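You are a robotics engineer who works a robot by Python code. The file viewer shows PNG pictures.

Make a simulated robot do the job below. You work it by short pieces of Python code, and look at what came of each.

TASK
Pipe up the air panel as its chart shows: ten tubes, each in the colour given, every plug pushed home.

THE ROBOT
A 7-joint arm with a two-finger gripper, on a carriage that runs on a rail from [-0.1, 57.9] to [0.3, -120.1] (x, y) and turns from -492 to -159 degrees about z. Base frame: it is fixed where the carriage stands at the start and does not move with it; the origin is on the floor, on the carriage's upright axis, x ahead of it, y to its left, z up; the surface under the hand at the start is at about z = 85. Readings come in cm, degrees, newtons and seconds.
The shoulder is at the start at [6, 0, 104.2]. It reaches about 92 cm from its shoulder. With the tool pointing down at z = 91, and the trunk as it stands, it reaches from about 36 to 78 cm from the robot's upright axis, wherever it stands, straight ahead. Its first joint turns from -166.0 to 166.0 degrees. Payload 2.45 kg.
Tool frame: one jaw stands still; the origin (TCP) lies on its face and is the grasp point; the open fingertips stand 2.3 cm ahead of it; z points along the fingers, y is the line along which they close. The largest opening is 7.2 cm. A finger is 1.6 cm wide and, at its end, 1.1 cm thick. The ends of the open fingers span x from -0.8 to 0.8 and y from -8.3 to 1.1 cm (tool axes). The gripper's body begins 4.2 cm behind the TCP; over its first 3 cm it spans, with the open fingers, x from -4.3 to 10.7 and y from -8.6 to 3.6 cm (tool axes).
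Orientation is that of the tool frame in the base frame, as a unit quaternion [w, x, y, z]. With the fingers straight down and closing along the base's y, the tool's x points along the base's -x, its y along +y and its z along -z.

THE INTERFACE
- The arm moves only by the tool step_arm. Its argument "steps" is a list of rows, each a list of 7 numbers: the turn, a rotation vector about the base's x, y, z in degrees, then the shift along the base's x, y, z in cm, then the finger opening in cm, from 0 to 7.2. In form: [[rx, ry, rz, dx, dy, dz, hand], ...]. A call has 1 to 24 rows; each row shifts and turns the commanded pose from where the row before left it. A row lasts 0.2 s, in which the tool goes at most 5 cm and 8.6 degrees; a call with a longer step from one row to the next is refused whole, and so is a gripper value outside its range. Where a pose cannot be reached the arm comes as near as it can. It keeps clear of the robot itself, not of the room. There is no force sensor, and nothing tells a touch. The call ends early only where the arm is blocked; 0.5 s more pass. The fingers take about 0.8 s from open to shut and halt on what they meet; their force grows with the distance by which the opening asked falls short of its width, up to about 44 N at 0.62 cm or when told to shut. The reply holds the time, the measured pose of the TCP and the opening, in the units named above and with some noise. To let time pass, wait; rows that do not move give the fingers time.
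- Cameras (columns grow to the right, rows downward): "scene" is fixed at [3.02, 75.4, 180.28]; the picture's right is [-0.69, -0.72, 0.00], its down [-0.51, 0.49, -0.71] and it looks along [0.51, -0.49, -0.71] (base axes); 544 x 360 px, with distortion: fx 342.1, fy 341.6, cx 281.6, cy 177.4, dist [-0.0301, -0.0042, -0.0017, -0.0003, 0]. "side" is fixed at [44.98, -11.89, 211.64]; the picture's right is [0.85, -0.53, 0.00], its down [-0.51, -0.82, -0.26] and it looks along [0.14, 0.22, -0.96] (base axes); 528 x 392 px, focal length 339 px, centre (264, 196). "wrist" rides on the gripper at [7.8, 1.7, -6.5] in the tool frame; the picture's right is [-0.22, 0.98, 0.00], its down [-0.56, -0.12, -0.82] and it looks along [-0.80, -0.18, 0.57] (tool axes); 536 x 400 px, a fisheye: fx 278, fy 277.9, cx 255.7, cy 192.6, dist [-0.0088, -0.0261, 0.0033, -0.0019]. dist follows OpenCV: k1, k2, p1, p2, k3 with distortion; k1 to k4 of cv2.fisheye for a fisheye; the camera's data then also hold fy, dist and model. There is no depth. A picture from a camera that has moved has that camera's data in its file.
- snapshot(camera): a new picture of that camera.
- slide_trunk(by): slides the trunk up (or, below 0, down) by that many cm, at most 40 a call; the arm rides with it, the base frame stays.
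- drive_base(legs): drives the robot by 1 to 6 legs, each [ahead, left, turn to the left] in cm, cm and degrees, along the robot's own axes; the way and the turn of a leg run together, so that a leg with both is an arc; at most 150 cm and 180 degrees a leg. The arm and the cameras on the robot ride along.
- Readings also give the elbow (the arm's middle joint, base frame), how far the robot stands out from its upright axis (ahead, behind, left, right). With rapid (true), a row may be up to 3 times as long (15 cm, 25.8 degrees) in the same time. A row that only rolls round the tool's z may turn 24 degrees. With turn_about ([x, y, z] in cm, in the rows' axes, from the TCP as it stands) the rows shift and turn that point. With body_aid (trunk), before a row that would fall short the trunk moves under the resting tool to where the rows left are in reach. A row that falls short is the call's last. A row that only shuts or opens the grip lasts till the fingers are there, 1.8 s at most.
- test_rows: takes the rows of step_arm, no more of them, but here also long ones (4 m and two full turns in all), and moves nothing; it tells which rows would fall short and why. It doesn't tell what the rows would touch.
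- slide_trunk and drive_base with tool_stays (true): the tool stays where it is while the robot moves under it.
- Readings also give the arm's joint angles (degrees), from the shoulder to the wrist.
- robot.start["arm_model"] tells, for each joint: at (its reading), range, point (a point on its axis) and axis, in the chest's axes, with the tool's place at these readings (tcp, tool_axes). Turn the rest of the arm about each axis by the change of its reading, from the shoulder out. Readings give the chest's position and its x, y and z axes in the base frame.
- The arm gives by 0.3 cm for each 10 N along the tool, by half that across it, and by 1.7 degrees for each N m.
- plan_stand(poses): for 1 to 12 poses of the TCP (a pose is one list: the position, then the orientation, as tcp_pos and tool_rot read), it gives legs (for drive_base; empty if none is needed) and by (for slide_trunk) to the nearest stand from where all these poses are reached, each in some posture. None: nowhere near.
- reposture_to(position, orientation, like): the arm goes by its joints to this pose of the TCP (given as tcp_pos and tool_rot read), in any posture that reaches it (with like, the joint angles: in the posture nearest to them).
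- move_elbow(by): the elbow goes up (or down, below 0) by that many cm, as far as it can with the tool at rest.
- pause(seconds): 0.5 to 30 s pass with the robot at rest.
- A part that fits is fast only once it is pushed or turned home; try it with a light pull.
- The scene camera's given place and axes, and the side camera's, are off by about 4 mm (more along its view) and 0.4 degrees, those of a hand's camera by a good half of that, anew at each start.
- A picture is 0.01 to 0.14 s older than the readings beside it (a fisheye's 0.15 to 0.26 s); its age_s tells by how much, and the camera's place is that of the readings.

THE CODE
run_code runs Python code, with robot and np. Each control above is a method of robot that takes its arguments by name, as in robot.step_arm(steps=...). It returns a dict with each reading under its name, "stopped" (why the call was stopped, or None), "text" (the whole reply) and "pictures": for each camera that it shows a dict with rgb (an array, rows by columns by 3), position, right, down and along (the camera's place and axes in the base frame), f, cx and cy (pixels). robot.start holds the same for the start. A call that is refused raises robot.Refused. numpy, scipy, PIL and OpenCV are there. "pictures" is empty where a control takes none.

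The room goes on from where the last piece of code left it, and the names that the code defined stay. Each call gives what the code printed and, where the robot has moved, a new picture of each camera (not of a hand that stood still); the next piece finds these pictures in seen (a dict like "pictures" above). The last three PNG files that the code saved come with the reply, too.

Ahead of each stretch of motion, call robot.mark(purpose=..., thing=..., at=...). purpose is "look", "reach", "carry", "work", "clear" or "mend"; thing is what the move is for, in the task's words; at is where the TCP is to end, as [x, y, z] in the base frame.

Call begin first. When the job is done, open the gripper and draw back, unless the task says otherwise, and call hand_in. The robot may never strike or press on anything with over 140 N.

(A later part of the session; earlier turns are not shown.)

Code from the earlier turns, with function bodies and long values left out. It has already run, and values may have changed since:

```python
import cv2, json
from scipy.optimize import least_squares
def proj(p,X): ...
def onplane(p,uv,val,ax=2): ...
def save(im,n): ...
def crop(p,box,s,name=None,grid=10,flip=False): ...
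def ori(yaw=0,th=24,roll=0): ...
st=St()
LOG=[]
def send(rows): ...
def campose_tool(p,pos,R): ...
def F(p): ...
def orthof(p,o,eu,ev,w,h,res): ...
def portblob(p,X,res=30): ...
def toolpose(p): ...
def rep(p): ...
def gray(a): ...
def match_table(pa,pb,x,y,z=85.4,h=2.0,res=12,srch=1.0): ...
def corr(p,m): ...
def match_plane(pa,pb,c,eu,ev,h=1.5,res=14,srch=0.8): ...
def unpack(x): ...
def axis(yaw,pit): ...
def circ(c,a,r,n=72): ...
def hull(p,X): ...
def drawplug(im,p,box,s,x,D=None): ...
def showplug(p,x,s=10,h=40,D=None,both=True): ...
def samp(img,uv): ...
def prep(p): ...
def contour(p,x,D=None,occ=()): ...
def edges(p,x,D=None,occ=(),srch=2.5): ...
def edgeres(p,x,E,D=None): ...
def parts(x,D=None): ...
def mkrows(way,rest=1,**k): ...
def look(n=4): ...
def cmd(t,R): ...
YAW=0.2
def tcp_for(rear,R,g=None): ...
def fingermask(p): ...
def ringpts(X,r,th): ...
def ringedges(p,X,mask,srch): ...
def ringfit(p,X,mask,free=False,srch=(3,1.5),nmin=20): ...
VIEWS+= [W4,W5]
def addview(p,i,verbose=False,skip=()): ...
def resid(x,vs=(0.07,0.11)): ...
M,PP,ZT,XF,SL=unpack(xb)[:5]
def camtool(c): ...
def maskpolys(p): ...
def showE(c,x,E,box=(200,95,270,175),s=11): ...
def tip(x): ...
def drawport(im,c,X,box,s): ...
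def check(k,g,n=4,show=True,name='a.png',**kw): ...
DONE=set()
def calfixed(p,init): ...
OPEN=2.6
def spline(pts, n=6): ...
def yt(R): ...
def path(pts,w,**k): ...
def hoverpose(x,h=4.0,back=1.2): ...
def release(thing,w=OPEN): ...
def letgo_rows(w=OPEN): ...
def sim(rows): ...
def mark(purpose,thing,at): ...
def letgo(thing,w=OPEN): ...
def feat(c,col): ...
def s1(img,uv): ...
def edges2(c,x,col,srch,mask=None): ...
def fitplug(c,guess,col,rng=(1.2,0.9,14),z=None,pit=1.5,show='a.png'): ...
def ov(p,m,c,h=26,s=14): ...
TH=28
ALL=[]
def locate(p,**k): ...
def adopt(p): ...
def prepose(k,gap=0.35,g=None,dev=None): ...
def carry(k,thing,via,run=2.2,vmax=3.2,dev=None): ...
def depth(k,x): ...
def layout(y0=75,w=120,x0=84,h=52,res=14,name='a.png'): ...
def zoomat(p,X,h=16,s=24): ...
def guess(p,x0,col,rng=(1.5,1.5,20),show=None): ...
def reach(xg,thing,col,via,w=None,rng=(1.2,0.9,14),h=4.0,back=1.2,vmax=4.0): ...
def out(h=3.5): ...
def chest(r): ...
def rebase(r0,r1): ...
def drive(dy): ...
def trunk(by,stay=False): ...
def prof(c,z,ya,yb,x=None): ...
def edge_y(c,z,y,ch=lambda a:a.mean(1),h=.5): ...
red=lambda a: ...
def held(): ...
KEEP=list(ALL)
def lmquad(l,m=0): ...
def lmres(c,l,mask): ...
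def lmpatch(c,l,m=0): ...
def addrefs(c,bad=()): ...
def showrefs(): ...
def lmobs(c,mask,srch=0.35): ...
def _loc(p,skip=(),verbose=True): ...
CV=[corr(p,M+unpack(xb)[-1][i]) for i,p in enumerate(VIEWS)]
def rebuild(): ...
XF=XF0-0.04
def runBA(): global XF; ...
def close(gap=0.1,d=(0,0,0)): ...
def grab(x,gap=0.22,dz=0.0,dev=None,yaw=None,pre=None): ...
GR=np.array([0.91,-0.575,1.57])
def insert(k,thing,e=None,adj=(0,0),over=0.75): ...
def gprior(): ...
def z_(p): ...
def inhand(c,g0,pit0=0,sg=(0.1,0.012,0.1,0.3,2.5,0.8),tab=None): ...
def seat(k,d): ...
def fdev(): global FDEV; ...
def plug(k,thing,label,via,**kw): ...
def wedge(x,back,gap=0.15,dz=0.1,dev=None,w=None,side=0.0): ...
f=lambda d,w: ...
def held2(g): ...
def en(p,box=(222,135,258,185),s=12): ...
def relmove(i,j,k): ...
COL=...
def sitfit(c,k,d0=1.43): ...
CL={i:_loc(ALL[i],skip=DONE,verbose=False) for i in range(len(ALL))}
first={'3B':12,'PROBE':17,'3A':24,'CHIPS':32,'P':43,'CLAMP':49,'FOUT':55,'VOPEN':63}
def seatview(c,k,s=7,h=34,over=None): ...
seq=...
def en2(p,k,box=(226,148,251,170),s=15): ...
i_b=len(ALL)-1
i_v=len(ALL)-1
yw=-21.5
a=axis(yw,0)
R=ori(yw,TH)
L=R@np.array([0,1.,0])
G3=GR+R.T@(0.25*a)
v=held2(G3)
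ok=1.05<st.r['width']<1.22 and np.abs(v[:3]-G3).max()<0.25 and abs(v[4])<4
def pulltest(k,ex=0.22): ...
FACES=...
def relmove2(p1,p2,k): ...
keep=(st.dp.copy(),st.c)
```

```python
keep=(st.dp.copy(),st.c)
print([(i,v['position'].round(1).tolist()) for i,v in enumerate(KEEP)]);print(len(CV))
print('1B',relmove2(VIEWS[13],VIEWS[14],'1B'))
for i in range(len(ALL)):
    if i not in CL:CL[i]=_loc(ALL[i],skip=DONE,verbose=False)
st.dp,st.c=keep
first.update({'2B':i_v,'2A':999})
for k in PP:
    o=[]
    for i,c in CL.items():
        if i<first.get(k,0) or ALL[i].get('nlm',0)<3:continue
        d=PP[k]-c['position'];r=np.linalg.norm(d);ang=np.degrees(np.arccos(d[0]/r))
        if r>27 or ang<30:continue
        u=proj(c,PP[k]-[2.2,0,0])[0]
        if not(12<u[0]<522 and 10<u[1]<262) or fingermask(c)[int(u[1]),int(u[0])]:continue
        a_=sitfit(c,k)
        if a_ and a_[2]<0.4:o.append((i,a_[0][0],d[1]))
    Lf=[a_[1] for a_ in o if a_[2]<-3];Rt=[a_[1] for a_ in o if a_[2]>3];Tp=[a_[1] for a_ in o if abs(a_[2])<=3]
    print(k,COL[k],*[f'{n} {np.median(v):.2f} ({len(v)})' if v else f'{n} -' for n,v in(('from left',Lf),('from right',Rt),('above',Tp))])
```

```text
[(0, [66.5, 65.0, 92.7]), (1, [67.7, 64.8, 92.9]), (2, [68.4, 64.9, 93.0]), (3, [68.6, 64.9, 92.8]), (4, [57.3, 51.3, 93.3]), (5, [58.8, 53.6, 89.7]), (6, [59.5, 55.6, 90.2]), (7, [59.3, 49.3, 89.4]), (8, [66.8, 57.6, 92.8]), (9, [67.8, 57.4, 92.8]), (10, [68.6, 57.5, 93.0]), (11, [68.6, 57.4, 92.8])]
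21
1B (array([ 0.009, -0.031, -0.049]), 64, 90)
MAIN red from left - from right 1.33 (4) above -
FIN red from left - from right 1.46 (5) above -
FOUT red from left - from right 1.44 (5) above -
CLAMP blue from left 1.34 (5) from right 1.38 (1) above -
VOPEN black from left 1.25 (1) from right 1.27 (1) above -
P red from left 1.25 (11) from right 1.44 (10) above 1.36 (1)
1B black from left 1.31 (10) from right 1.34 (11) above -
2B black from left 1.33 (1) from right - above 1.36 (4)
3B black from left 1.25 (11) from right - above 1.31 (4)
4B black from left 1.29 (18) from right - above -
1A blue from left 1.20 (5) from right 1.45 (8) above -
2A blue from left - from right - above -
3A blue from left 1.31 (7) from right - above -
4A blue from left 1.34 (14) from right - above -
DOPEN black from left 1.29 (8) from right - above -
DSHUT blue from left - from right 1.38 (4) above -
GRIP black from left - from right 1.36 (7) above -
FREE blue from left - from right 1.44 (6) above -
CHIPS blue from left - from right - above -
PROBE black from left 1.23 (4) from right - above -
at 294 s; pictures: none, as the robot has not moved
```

```python
keep=(st.dp.copy(),st.c)
print('MAIN',relmove2(KEEP[2],KEEP[3],'MAIN'),'FIN',relmove2(KEEP[10],KEEP[11],'FIN'))
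st.dp,st.c=keep
print([(i,v['position'].round(1).tolist()) for i,v in enumerate(CV)])
# readings of the pull tests in the log
for i in range(1,len(LOG)):
    p0,p1=LOG[i-1][0],LOG[i][0];d=p1-p0
    if p0[0]>78.8 and -1.5<d[0]<-0.6 and abs(d[1])<0.1 and abs(d[2])<0.01 and LOG[i][2]['width']<1.5:
        print(np.round(p1,2),'back',d[0].round(2),'reading change',round(LOG[i][2]['tcp_pos'][0]-LOG[i-1][2]['tcp_pos'][0],2),'q2,q4',LOG[i-1][2]['joint angles'][1],LOG[i][2]['joint angles'][1],LOG[i-1][2]['joint angles'][3],LOG[i][2]['joint angles'][3])
R=ori(YAW,TH);G4=GR+R.T@[0.45,0,0];dev=np.array([-0.27,-0.2,0.0])
tg=PP['3B']+[1.36-3.3,0,0]-R@(G4+[0,-0.25,0])-dev;print(tg)
up=-R[:,2]
rows=path([(st.p+4.6*up+[0,0.35,0],YAW,TH),(tg+9.5*up+[0.8,2.0,0],YAW,TH),(tg+7.5*up,YAW,TH),(tg,YAW,TH)],OPEN,vmax=3)
print(robot.test_rows(steps=rows+[[0,0,0,1.0,0,0,0]])['text'])
```

```text
MAIN (array([ 0.129, -0.011, -0.051]), 44, 47) FIN (array([ 0.005, -0.008, -0.031]), 90, 95)
[(0, [33.5, -8.5, 135.0]), (1, [45.7, 4.2, 115.8]), (2, [58.6, 19.0, 95.9]), (3, [60.7, 18.6, 90.1]), (4, [60.7, 18.5, 89.9]), (5, [65.7, -2.4, 93.3]), (6, [67.8, -2.4, 93.4]), (7, [67.6, -2.5, 93.3]), (8, [68.4, -2.5, 93.4]), (9, [68.9, -2.5, 93.4]), (10, [60.4, 24.2, 93.8]), (11, [66.7, 24.3, 92.7]), (12, [67.9, 24.5, 92.9]), (13, [68.7, 24.6, 93.0]), (14, [68.5, 24.4, 92.7]), (15, [57.2, -11.0, 93.3]), (16, [58.5, -11.4, 89.4]), (17, [65.3, 64.7, 92.7]), (18, [57.4, 51.6, 93.5]), (19, [58.8, 53.6, 89.7]), (20, [59.6, 55.6, 90.3])]
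[78.27 -4.25 90.63] back -1.25 reading change -0.13 q2,q4 58.6 57.5 65.4 68.1
[78.16 22.78 90.72] back -1.21 reading change -0.19 q2,q4 63.8 62.5 54.6 57.7
[78.28 63.47 90.67] back -1.09 reading change 0.03 q2,q4 56.7 55.3 51.2 54.3
[78.21 55.98 90.63] back -1.11 reading change -0.05 q2,q4 53.0 51.8 60.0 62.5
[ 78.25 -16.61  90.53] back -1.06 reading change -0.01 q2,q4 56.1 55.2 56.6 59.0
[78.06 -9.46 90.61] back -1.35 reading change -0.04 q2,q4 53.6 52.4 62.2 65.1
[78.16  5.37 90.78] back -1.07 reading change 0.02 q2,q4 52.0 51.0 63.9 66.2
[77.96 22.65 95.66] back -1.15 reading change -0.19 q2,q4 57.0 54.8 42.4 47.6
[78.24  5.61 95.38] back -1.15 reading change -0.11 q2,q4 51.8 50.5 53.0 56.0
[ 78.55 -21.9   90.54] back -1.11 reading change -0.17 q2,q4 52.8 51.9 60.9 63.3
[78.18 11.31 90.54] back -1.07 reading change -0.25 q2,q4 56.9 55.5 50.9 54.1
[ 78.61 -34.3   90.59] back -1.1 reading change -0.02 q2,q4 60.0 58.6 46.9 50.2
[78.46 11.14 95.65] back -1.09 reading change -0.16 q2,q4 51.5 50.1 53.9 57.2
[ 78.73 -29.02  90.86] back -1.13 reading change -0.07 q2,q4 59.8 58.2 43.3 46.9
[78.34 28.69 90.7 ] back -1.14 reading change -0.19 q2,q4 51.4 50.3 61.2 63.7
[78.4  43.37 90.7 ] back -1.13 reading change -0.14 q2,q4 49.7 48.6 65.3 67.6
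[78.39 50.74 90.69] back -1.14 reading change 0.07 q2,q4 51.4 50.2 62.4 65.0
[78.1  38.41 90.67] back -1.17 reading change -0.1 q2,q4 49.6 48.4 66.0 68.4
[78.3  17.12 90.84] back -1.12 reading change -0.13 q2,q4 58.9 57.3 47.4 51.0
[78.31 17.13 90.84] back -1.41 reading change -0.23 q2,q4 59.3 57.3 46.5 51.0
[78.58 17.01 95.65] back -0.92 reading change -0.12 q2,q4 58.4 56.7 40.7 44.5
[78.33130699 11.47377965 90.79368589]
every row is in reach
at 294 s; pictures: scene, wrist, side
```

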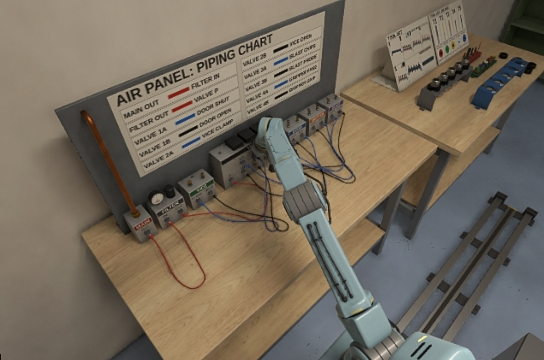

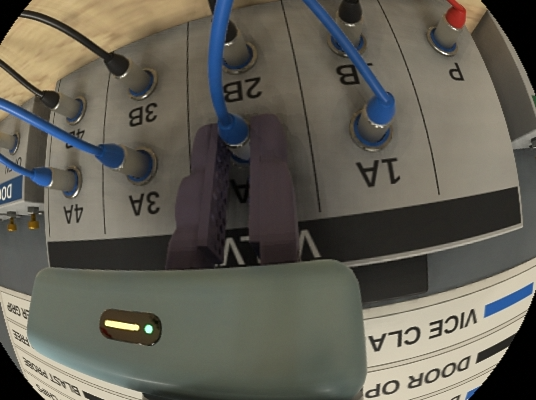

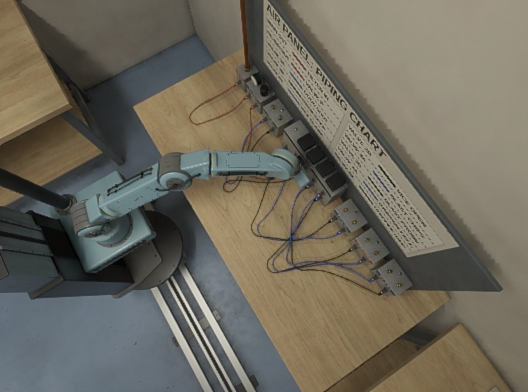

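```python
L_=[('MAIN',54),('FIN',48),('FOUT',62),('P',i_b)]
ov=lambda k:np.r_[PP[k]+[1.43-3.3,0,0],YAW,0]
save(np.vstack([np.hstack([seatview(CL[i],k,s=7) for k,i in L_]),np.hstack([seatview(CL[i],k,s=7,over=ov(k)) for k,i in L_])]),'a.png')
for i in range(len(LOG)):
    if 62.5<LOG[i][0][1]<64.5 and LOG[i][0][0]>75 and LOG[i][0][2]>90:print(i,LOG[i][0].round(2),LOG[i][2]['time'],LOG[i][2]['tcp_pos'],LOG[i][2]['width'])
for i in range(len(LOG)):
    if 55<LOG[i][0][1]<57 and LOG[i][0][0]>75 and LOG[i][0][2]>90:print(i,LOG[i][0].round(2),LOG[i][2]['time'],LOG[i][2]['tcp_pos'],LOG[i][2]['width'])
save(np.hstack([en2(KEEP[i],n) for i,n in((1,'MAIN mid'),(2,'MAIN push'),(3,'MAIN pull'),(10,'FIN push'),(11,'FIN pull'))]),'b.png')
keep=(st.dp.copy(),st.c)
for i,k in((1,'MAIN'),(2,'MAIN'),(3,'MAIN'),(10,'FIN'),(11,'FIN')):
    c=_loc(KEEP[i],skip=DONE,verbose=False);v,x,E=inhand(c,GR);print(i,k,KEEP[i]['nlm'],v.round(2),(tip(x)-PP[k]).round(2),(camtool(c)[0]-PP[k]).round(2))
st.dp,st.c=keep
```

```text
24 [75.42 63.19 90.67] 58.5 [75.32, 62.77, 90.71] 1.11
25 [76.7  63.49 90.73] 59.3 [76.53, 63.18, 90.76] 1.11
26 [78.03 63.47 90.67] 60.4 [77.7, 63.1, 90.86] 1.11
27 [79.37 63.47 90.67] 61.3 [78.51, 63.06, 90.86] 1.11
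28 [78.28 63.47 90.67] 62.0 [78.54, 63.03, 90.69] 1.11
29 [78.53 63.47 90.67] 62.8 [78.55, 63.14, 90.77] 2.61
34 [76.89 56.07 90.69] 73.0 [76.8, 55.88, 90.78] 1.15
35 [77.98 55.98 90.63] 73.9 [77.84, 55.86, 90.75] 1.15
36 [79.32 55.98 90.63] 74.8 [78.57, 55.68, 90.81] 1.15
37 [78.21 55.98 90.63] 75.5 [78.52, 55.71, 90.76] 1.15
38 [78.46 55.98 90.63] 76.2 [78.48, 55.76, 90.76] 2.6
1 MAIN 4 [ 0.82 -0.57  1.62  0.39  1.48  0.21] [ 0.85 -0.07  0.05] [-2.49  0.48  1.77]
2 MAIN 4 [ 0.88 -0.57  1.58  0.26  1.53  0.26] [ 1.46 -0.08  0.01] [-1.77  0.49  1.79]
3 MAIN 4 [ 0.9  -0.57  1.59  0.11  1.28  0.11] [ 1.51 -0.07  0.  ] [-1.75  0.5   1.73]
10 FIN 6 [ 0.92 -0.57  1.55  0.28  0.42  0.17] [1.42 0.   0.  ] [-1.77  0.57  1.81]
11 FIN 6 [ 0.92 -0.57  1.54  0.28  0.37  0.15] [ 1.41 -0.03  0.02] [-1.83  0.51  1.76]
at 294 s; pictures: a.png, b.png
```

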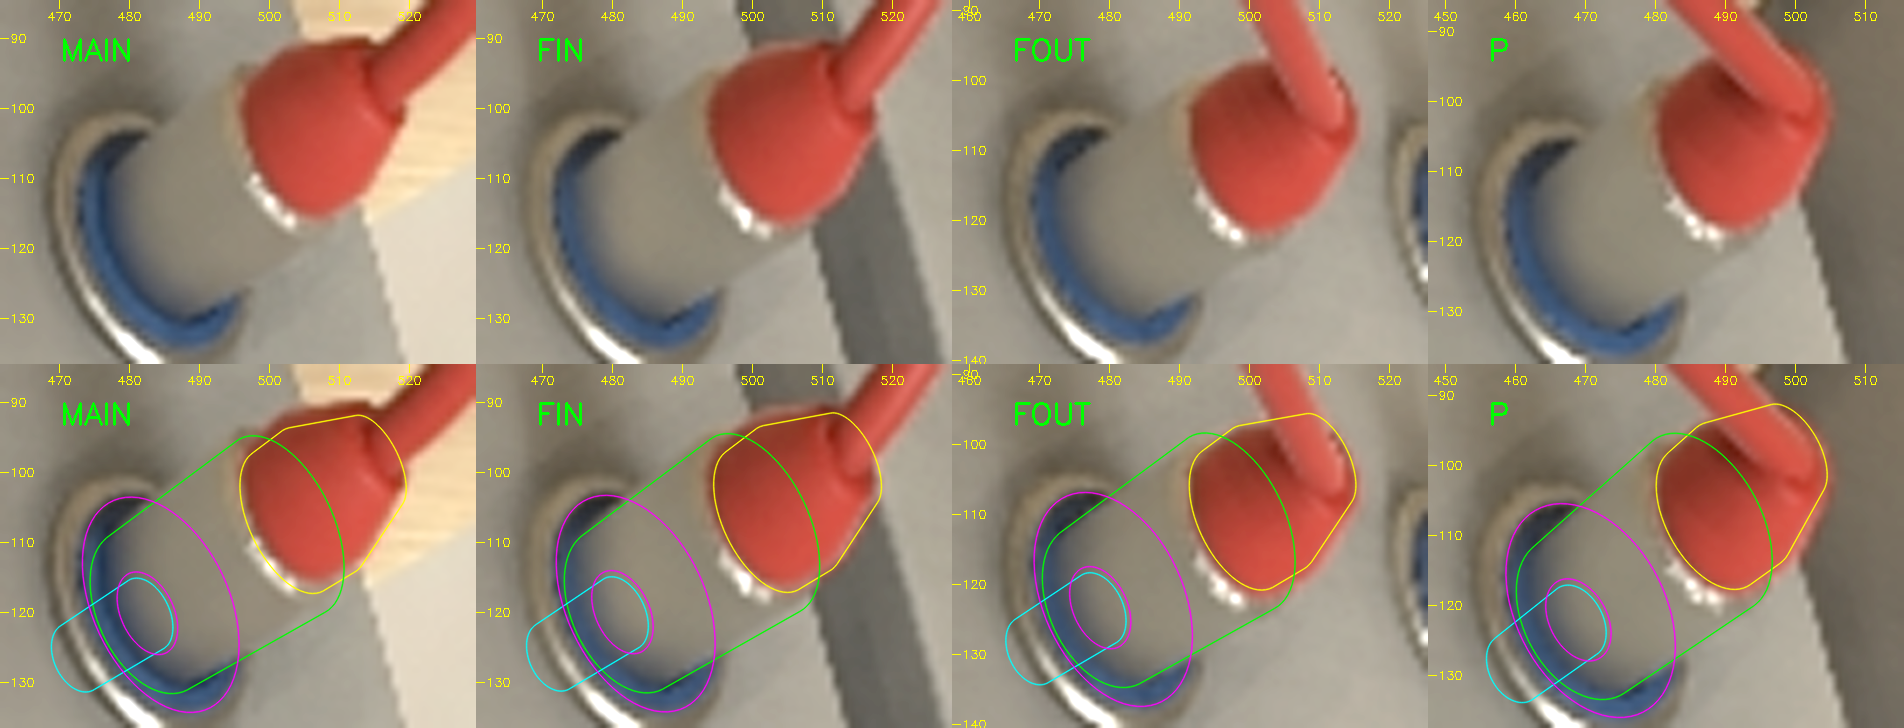

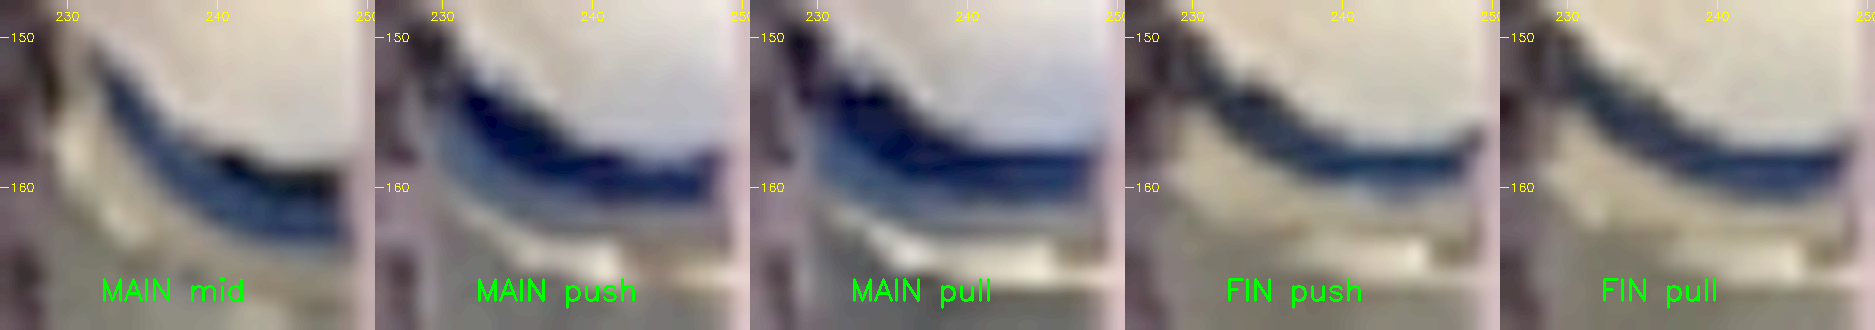

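```python
ii=[i for i in CL if CL[i]['position'][1]>62];print([(i,CL[i]['position'].round(1).tolist()) for i in ii])
def sv(c,k,d=1.35,s=6):
    u=proj(c,PP[k]-[1.4,0,0])[0].round().astype(int);box=np.array([u[0]-50,u[1]-28,u[0]+50,u[1]+28])
    im=crop(c,box,s);im=np.clip(255*(im/255.*1.25).clip(0,1)**0.75,0,255).astype(np.uint8);im2=im.copy()
    drawplug(im2,c,box,s,np.r_[PP[k]+[d-3.3,0,0],YAW,0],None);drawport(im2,c,PP[k],box,s);return np.vstack([im,im2])
save(np.hstack([sv(CL[i],'MAIN') for i in ii[-3:]]),'a.png')
save(np.hstack([sv(CL[i],'FIN') for i in ii[-3:]]),'b.png')
for i in ii:print(i,sitfit(CL[i],'FIN')[0].round(2) if sitfit(CL[i],'FIN') else None,sitfit(CL[i],'FOUT')[0].round(2) if sitfit(CL[i],'FOUT') else None)
```

```text
[(55, [67.6, 71.6, 91.9]), (56, [67.9, 70.5, 90.9]), (57, [68.1, 70.5, 89.3]), (63, [68.1, 73.4, 92.7]), (64, [69.0, 72.5, 89.5])]
55 [ 1.23 -0.01  0.07] [ 1.28 -0.    0.11]
56 [ 1.23 -0.01  0.04] [ 1.27 -0.    0.08]
57 [ 1.26 -0.   -0.02] [ 1.28 -0.    0.02]
63 [ 1.25 -0.01  0.06] [ 1.27 -0.    0.11]
64 [ 1.29 -0.    0.1 ] [ 1.28 -0.    0.17]
at 294 s; pictures: a.png, b.png
```

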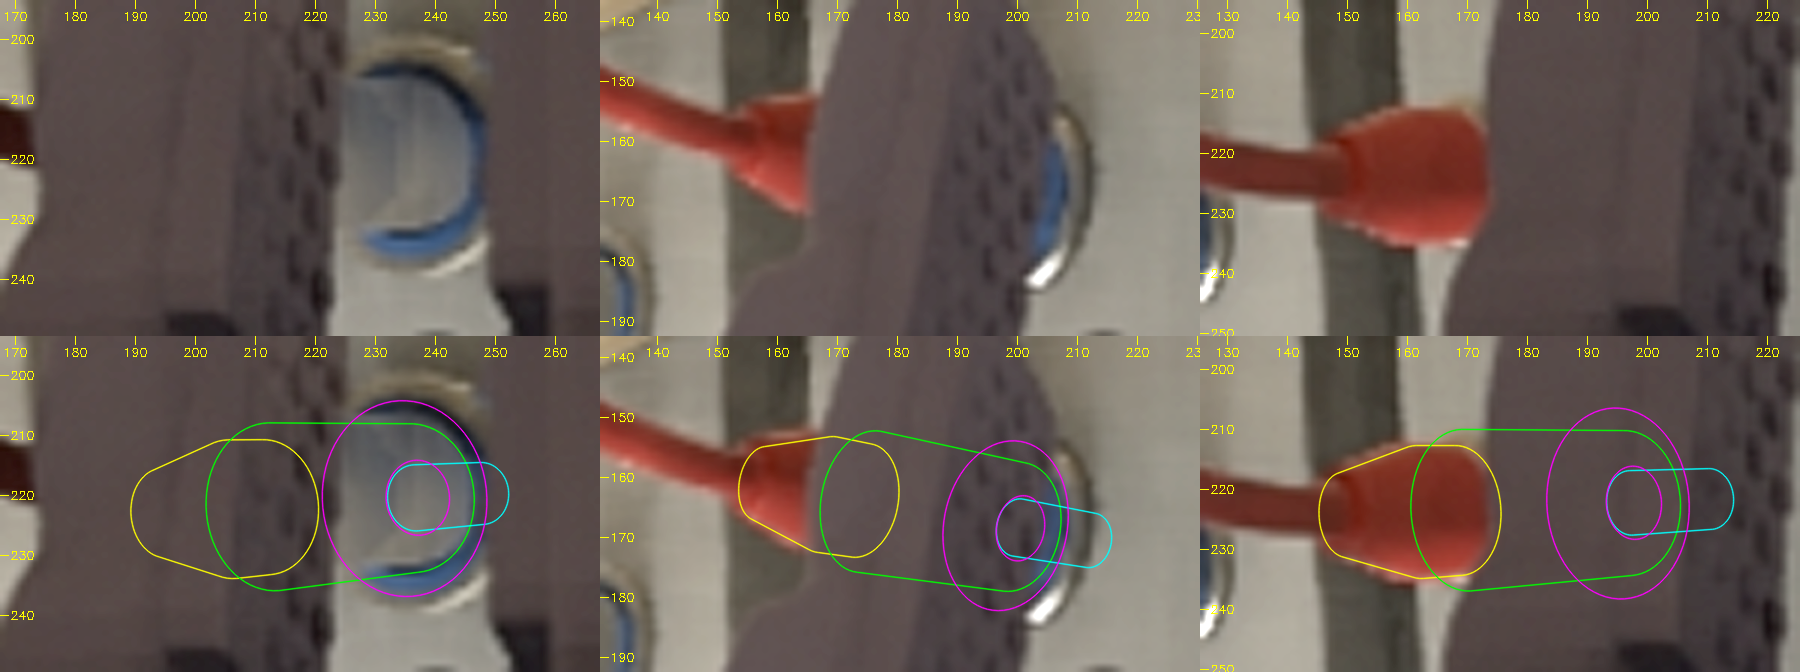

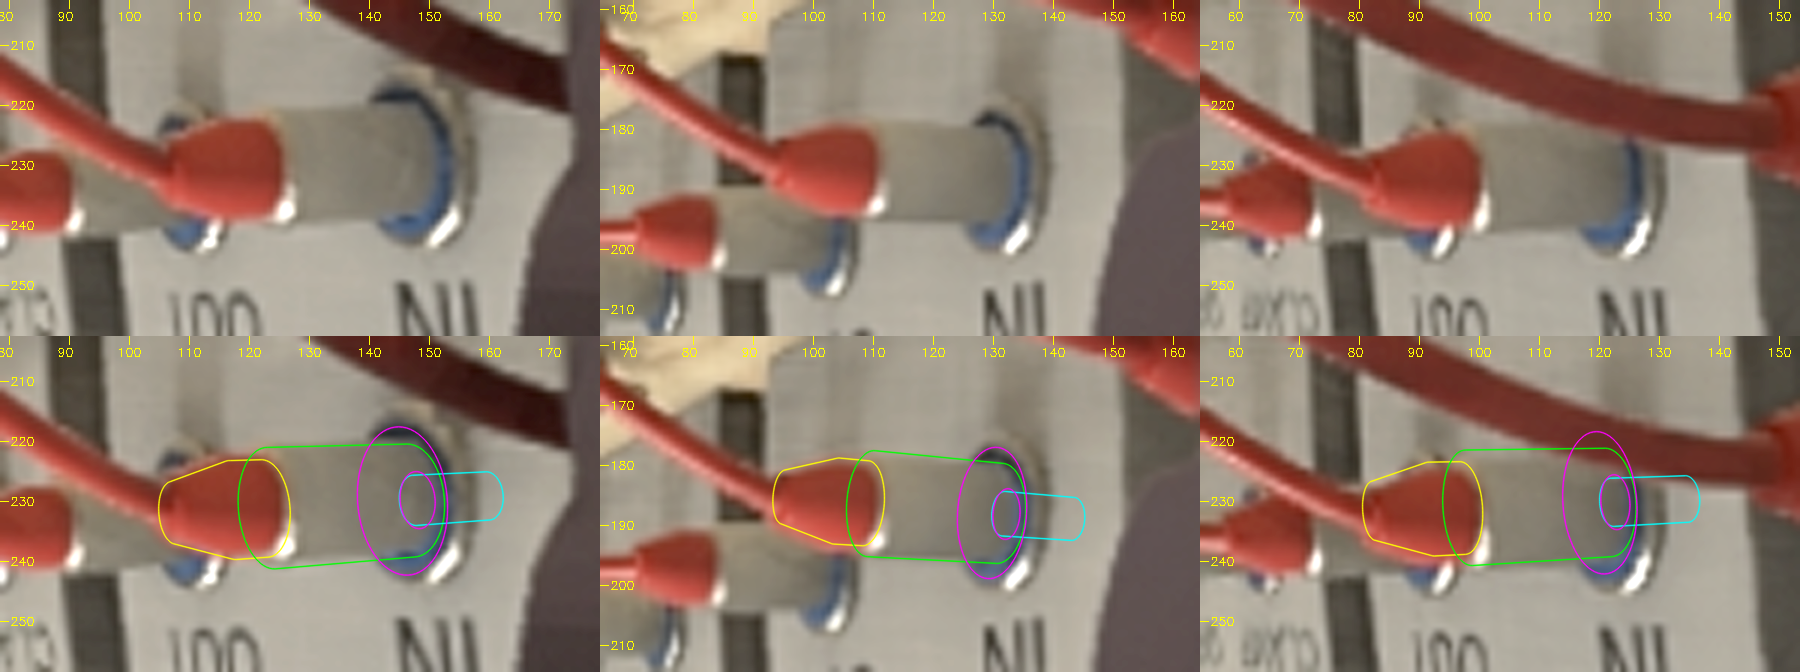

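```python
letgo('blue tube, plug in VALVE 2A')
mark('mend','black tube, push plug in VALVE 3B fully home',tg+[0.1,-0.2,0])
t1=tg+2.3*up
rows=path([(st.p+4.6*up+[0,0.35,0],YAW,TH),(tg+10*up+[0.8,2.0,0],YAW,TH),(tg+8*up,YAW,TH),(t1,YAW,TH)],OPEN,vmax=3)
send(rows);p=look(6);c=locate(p,skip=DONE);t_,R_=camtool(c);print('tool-port',(t_-PP['3B']).round(2))
save(crop(c,(130,40,340,290),5),'a.png')
```

```text
t 294.7 tcp [78.53, 16.85, 95.69] err [-0.3  -0.16  0.04] [-0.22 -0.71  0.22] w 2.62 q [12.7, 57.3, -24.8, 43.4, 18.2, 68.1, -54.0] 
t 296.8 tcp [77.09, 11.28, 92.98] err [-0.16 -0.19  0.16] [-0.22 -0.6   0.22] w 2.62 q [17.7, 59.8, -24.4, 43.0, 21.4, 67.3, -59.8] 
tool [76.93 11.25 92.89] dev [-0.33 -0.22  0.06] [-0.25 -0.49  0.13]
ports 0 labels 7 rms 0.18 max 0.47 corr [-0.07 -0.04  0.06  0.01 -0.03 -0.05] dev [-0.25 -0.28  0.02] [-0.31 -0.47  0.11]
tool-port [-3.39  0.75  3.86]
at 297 s; pictures: scene, wrist, side, a.png
```

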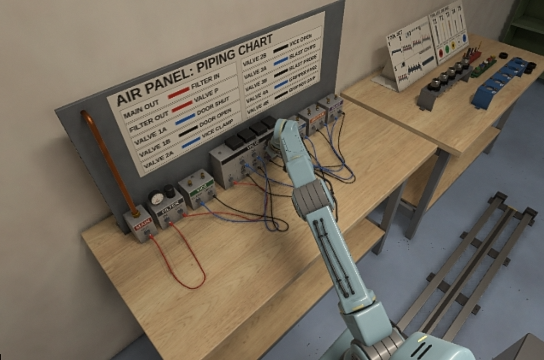

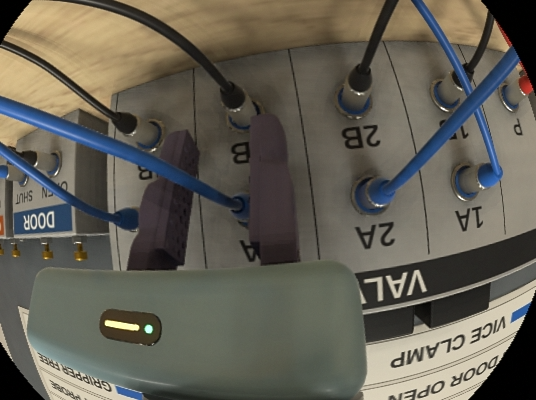

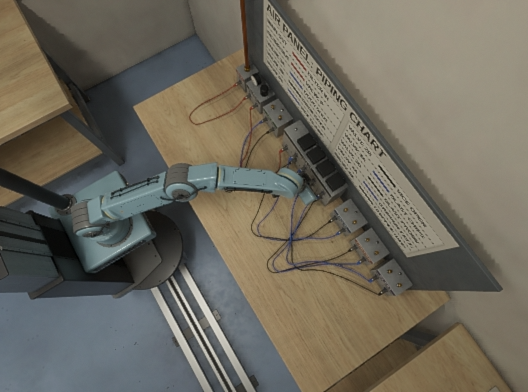

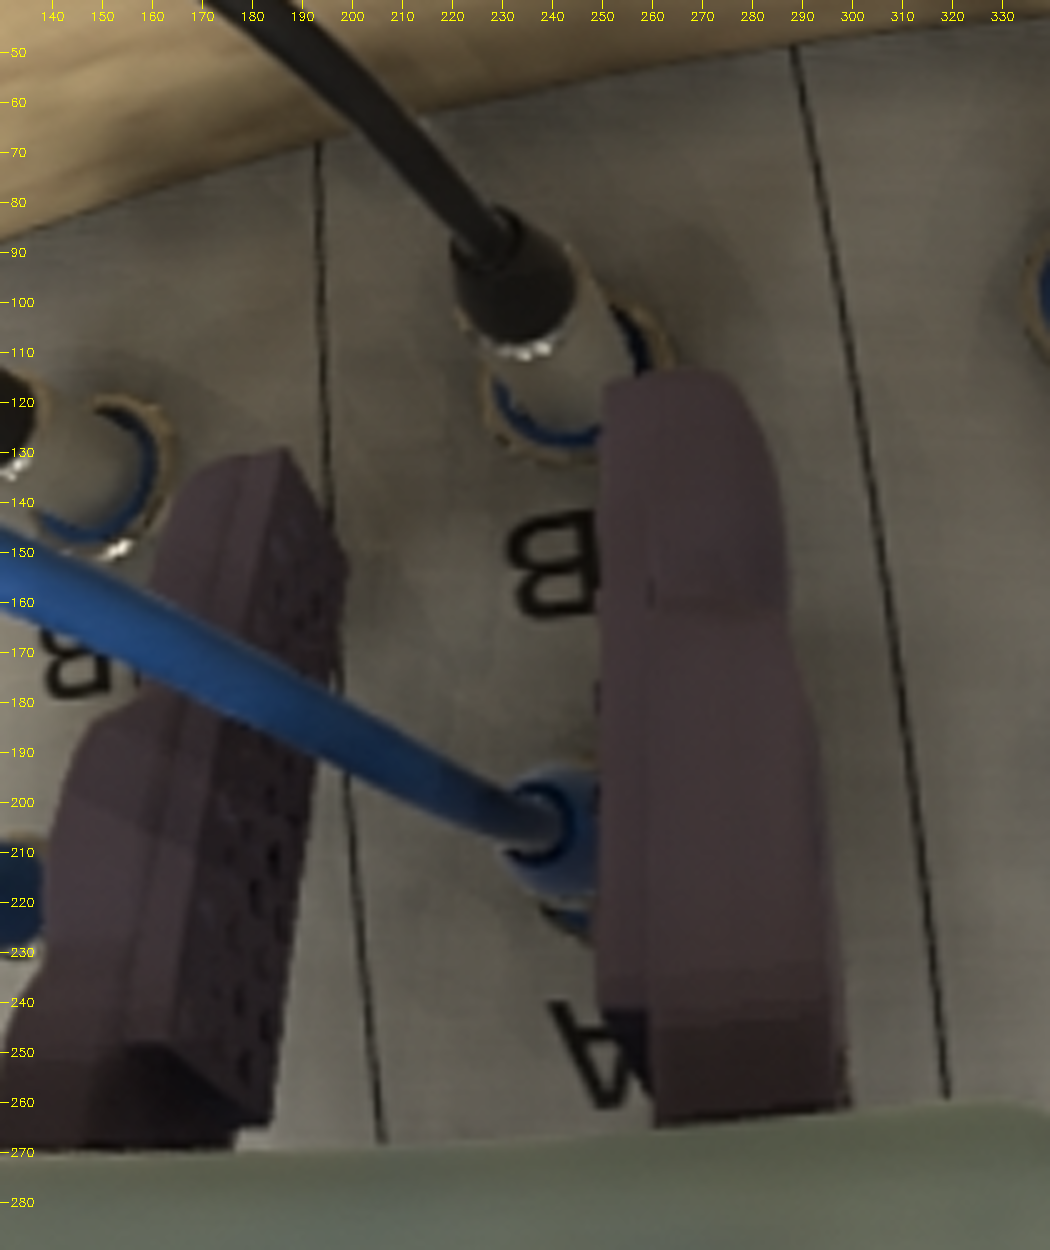

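```python
d=-2.3*up+[0,0.1,-0.02]
send([f(d*0.3+[0,0.05,0],OPEN),f(d*0.45-[0,0.05,0],OPEN),f(d*0.25,OPEN),f([0,-0.22,0],OPEN),[0,0,0,0,0,0,0.0]])
st.g=np.r_[G4,0.3,0.5,0];p,c,v,x=check('3B',gprior(),n=6,pit0=0.5);i_a=len(ALL)-1;st.g=v
```

```text
t 298.6 tcp [78.1, 11.08, 90.97] err [-0.23 -0.27  0.2 ] [-0.42 -0.71  0.05] w 1.11 q [18.2, 63.2, -24.3, 39.2, 21.4, 67.1, -58.5] 
tool [77.95 11.03 90.82] dev [-0.38 -0.33  0.04] [-0.46 -0.5  -0.06]
ports 0 labels 5 rms 0.25 max 0.55 corr [ 0.05 -0.05  0.1   0.03  0.    0.05] dev [-0.25 -0.27 -0.01] [-0.41 -0.49 -0.06]
grip [ 0.55 -0.57  1.76  0.14  1.86  0.09] plug [78.44 10.5  88.95  0.3   2.34] tip-port [1.35 0.07 0.11]
at 299 s; pictures: scene, wrist, side, a.png
```

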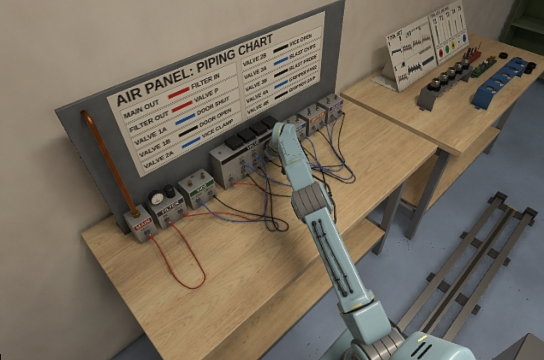

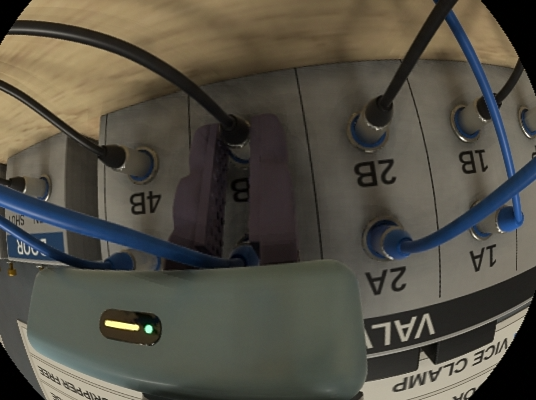

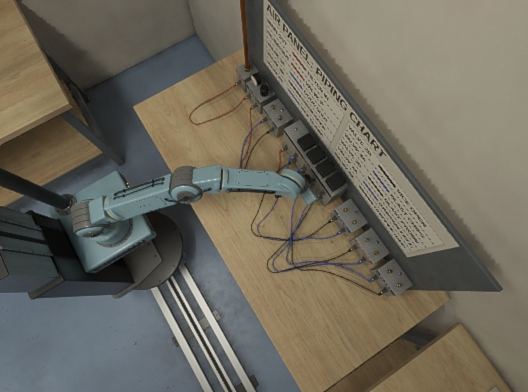

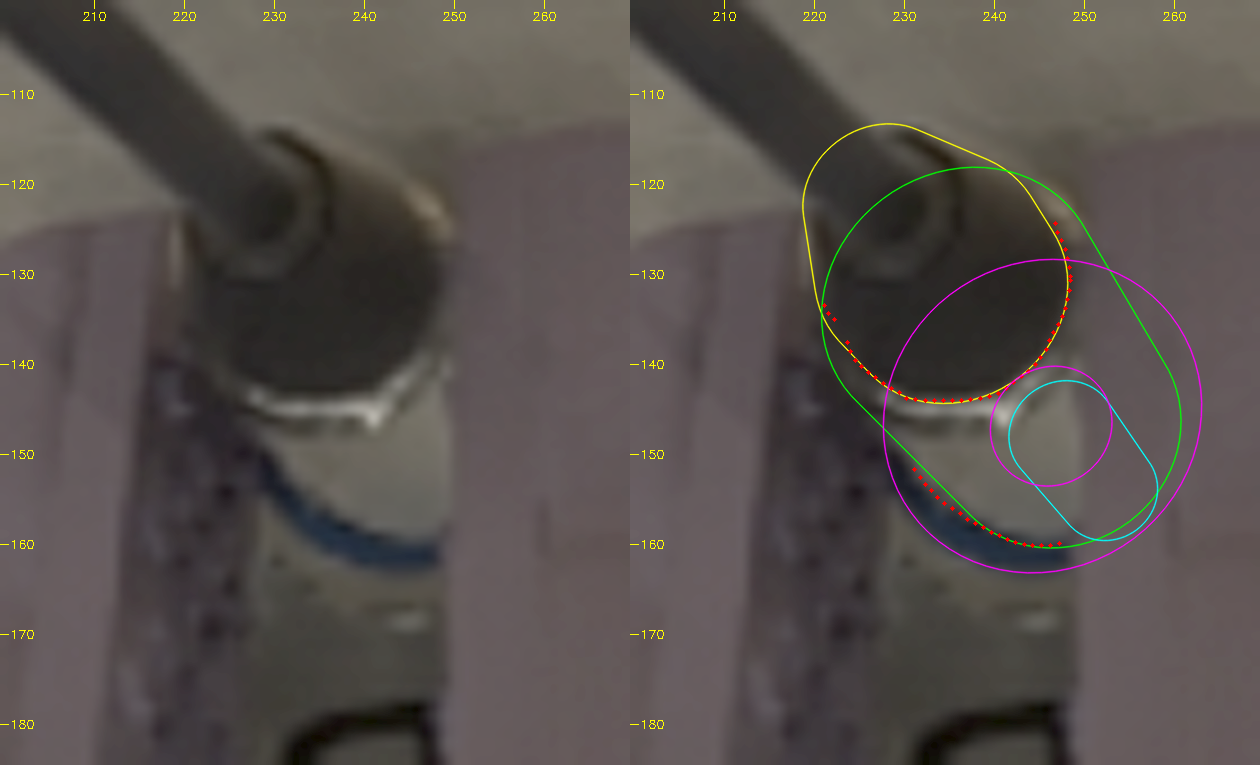

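```python
send([[0,0,0,0.85*k,-0.04,0,0.0] for k in(0.4,0.35,0.25)]+[[0]*7]);p,c,v,x=check('3B',gprior(),n=6,pit0=st.g[4]);keep=(st.dp.copy(),st.c)
print(relmove2(ALL[i_a],ALL[-1],'3B'));st.dp,st.c=keep
```

```text
t 299.5 tcp [78.15, 11.0, 90.83] err [-1.03 -0.23  0.06] [ 0.08  0.57 -0.06] w 1.11 q [18.9, 65.3, -25.0, 34.2, 19.5, 71.5, -57.7] 
tool [78.18 10.94 90.94] dev [-1.   -0.29  0.17] [ 0.02  0.58 -0.08]
ports 0 labels 4 rms 0.2 max 0.36 corr [ 0.02 -0.14  0.    0.01 -0.   -0.02] dev [-0.98 -0.24  0.03] [ 0.01  0.59 -0.08]
grip [ 0.51 -0.57  1.83 -0.05  1.44  0.28] plug [78.59 10.43 88.94  0.07  0.85] tip-port [ 1.5  -0.02  0.01]
(array([ 0.097, -0.088,  0.051]), 93, 184)
at 300 s; pictures: scene, wrist, side, a.png
```

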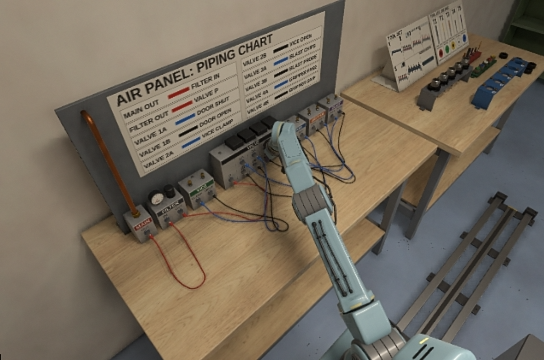

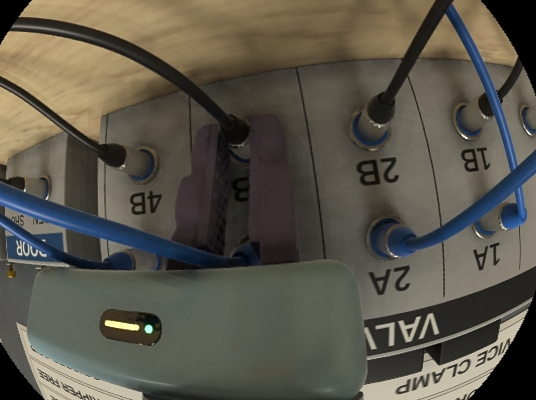

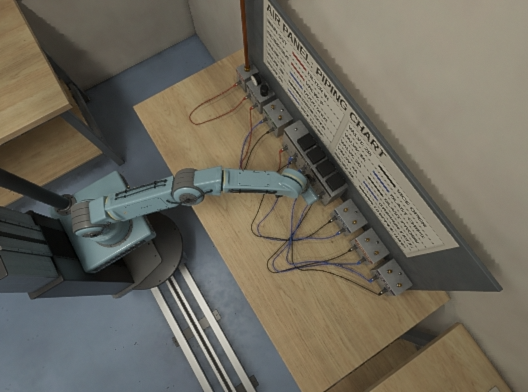

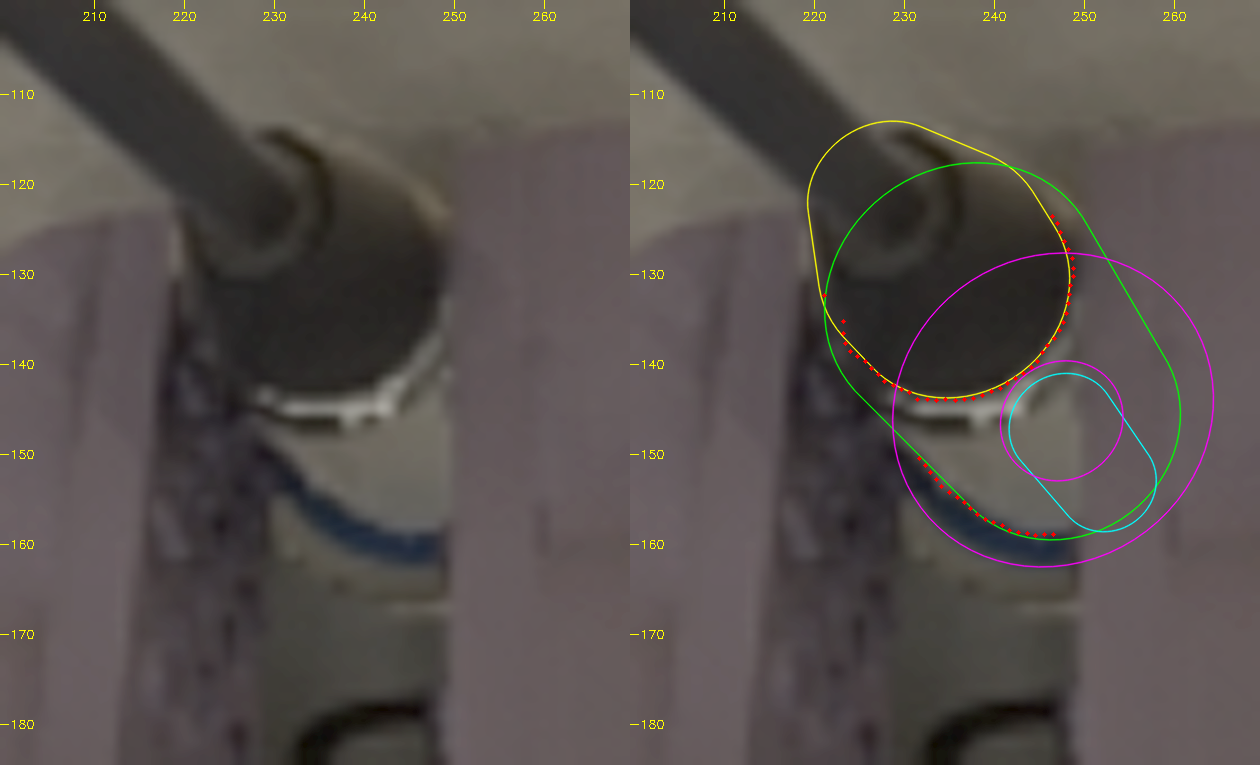

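```python
end=np.array([56,24,108.]);mark('clear','black tube, plug in VALVE 3B',end)
send([[0,0,0,-0.38,0,0,0.0],[0,0,0,-0.27,0,0,0.0],[0,0,0,0,0,0,OPEN]])
send(path([(st.p+1.5*up+[0,0.3,0],YAW,TH),(st.p+9*up+[0,0.3,0],YAW,TH),(st.p+14*up+[-2,1.5,0],YAW,TH),(end,YAW,TH)],OPEN,vmax=3.5))
p=look(8);c=locate(p,skip=DONE);save(crop(c,(0,0,536,220),3),'a.png')
layout(y0=72,w=114,res=16,h=44,name='b.png')
```

```text
t 301.4 tcp [78.23, 11.23, 90.68] err [-0.3  -0.   -0.09] [ 0.03 -0.6   0.16] w 2.6 q [18.6, 63.9, -24.1, 37.5, 21.1, 68.3, -58.3] 
t 305.0 tcp [55.68, 23.82, 108.18] err [-0.32 -0.18  0.18] [-0.08 -0.6   0.13] w 2.6 q [-1.2, 14.6, -29.8, 97.8, 13.1, 53.7, -55.4] 
tool [ 55.74  23.83 108.12] dev [-0.26 -0.17  0.12] [-0.13 -0.55  0.02]
ports 0 labels 14 rms 0.08 max 0.21 corr [-0.09 -0.02 -0.09  0.02 -0.03 -0.03] dev [-0.34 -0.22  0.11] [-0.15 -0.52 -0.  ]
at 305 s; pictures: scene, wrist, side, a.png, b.png
```

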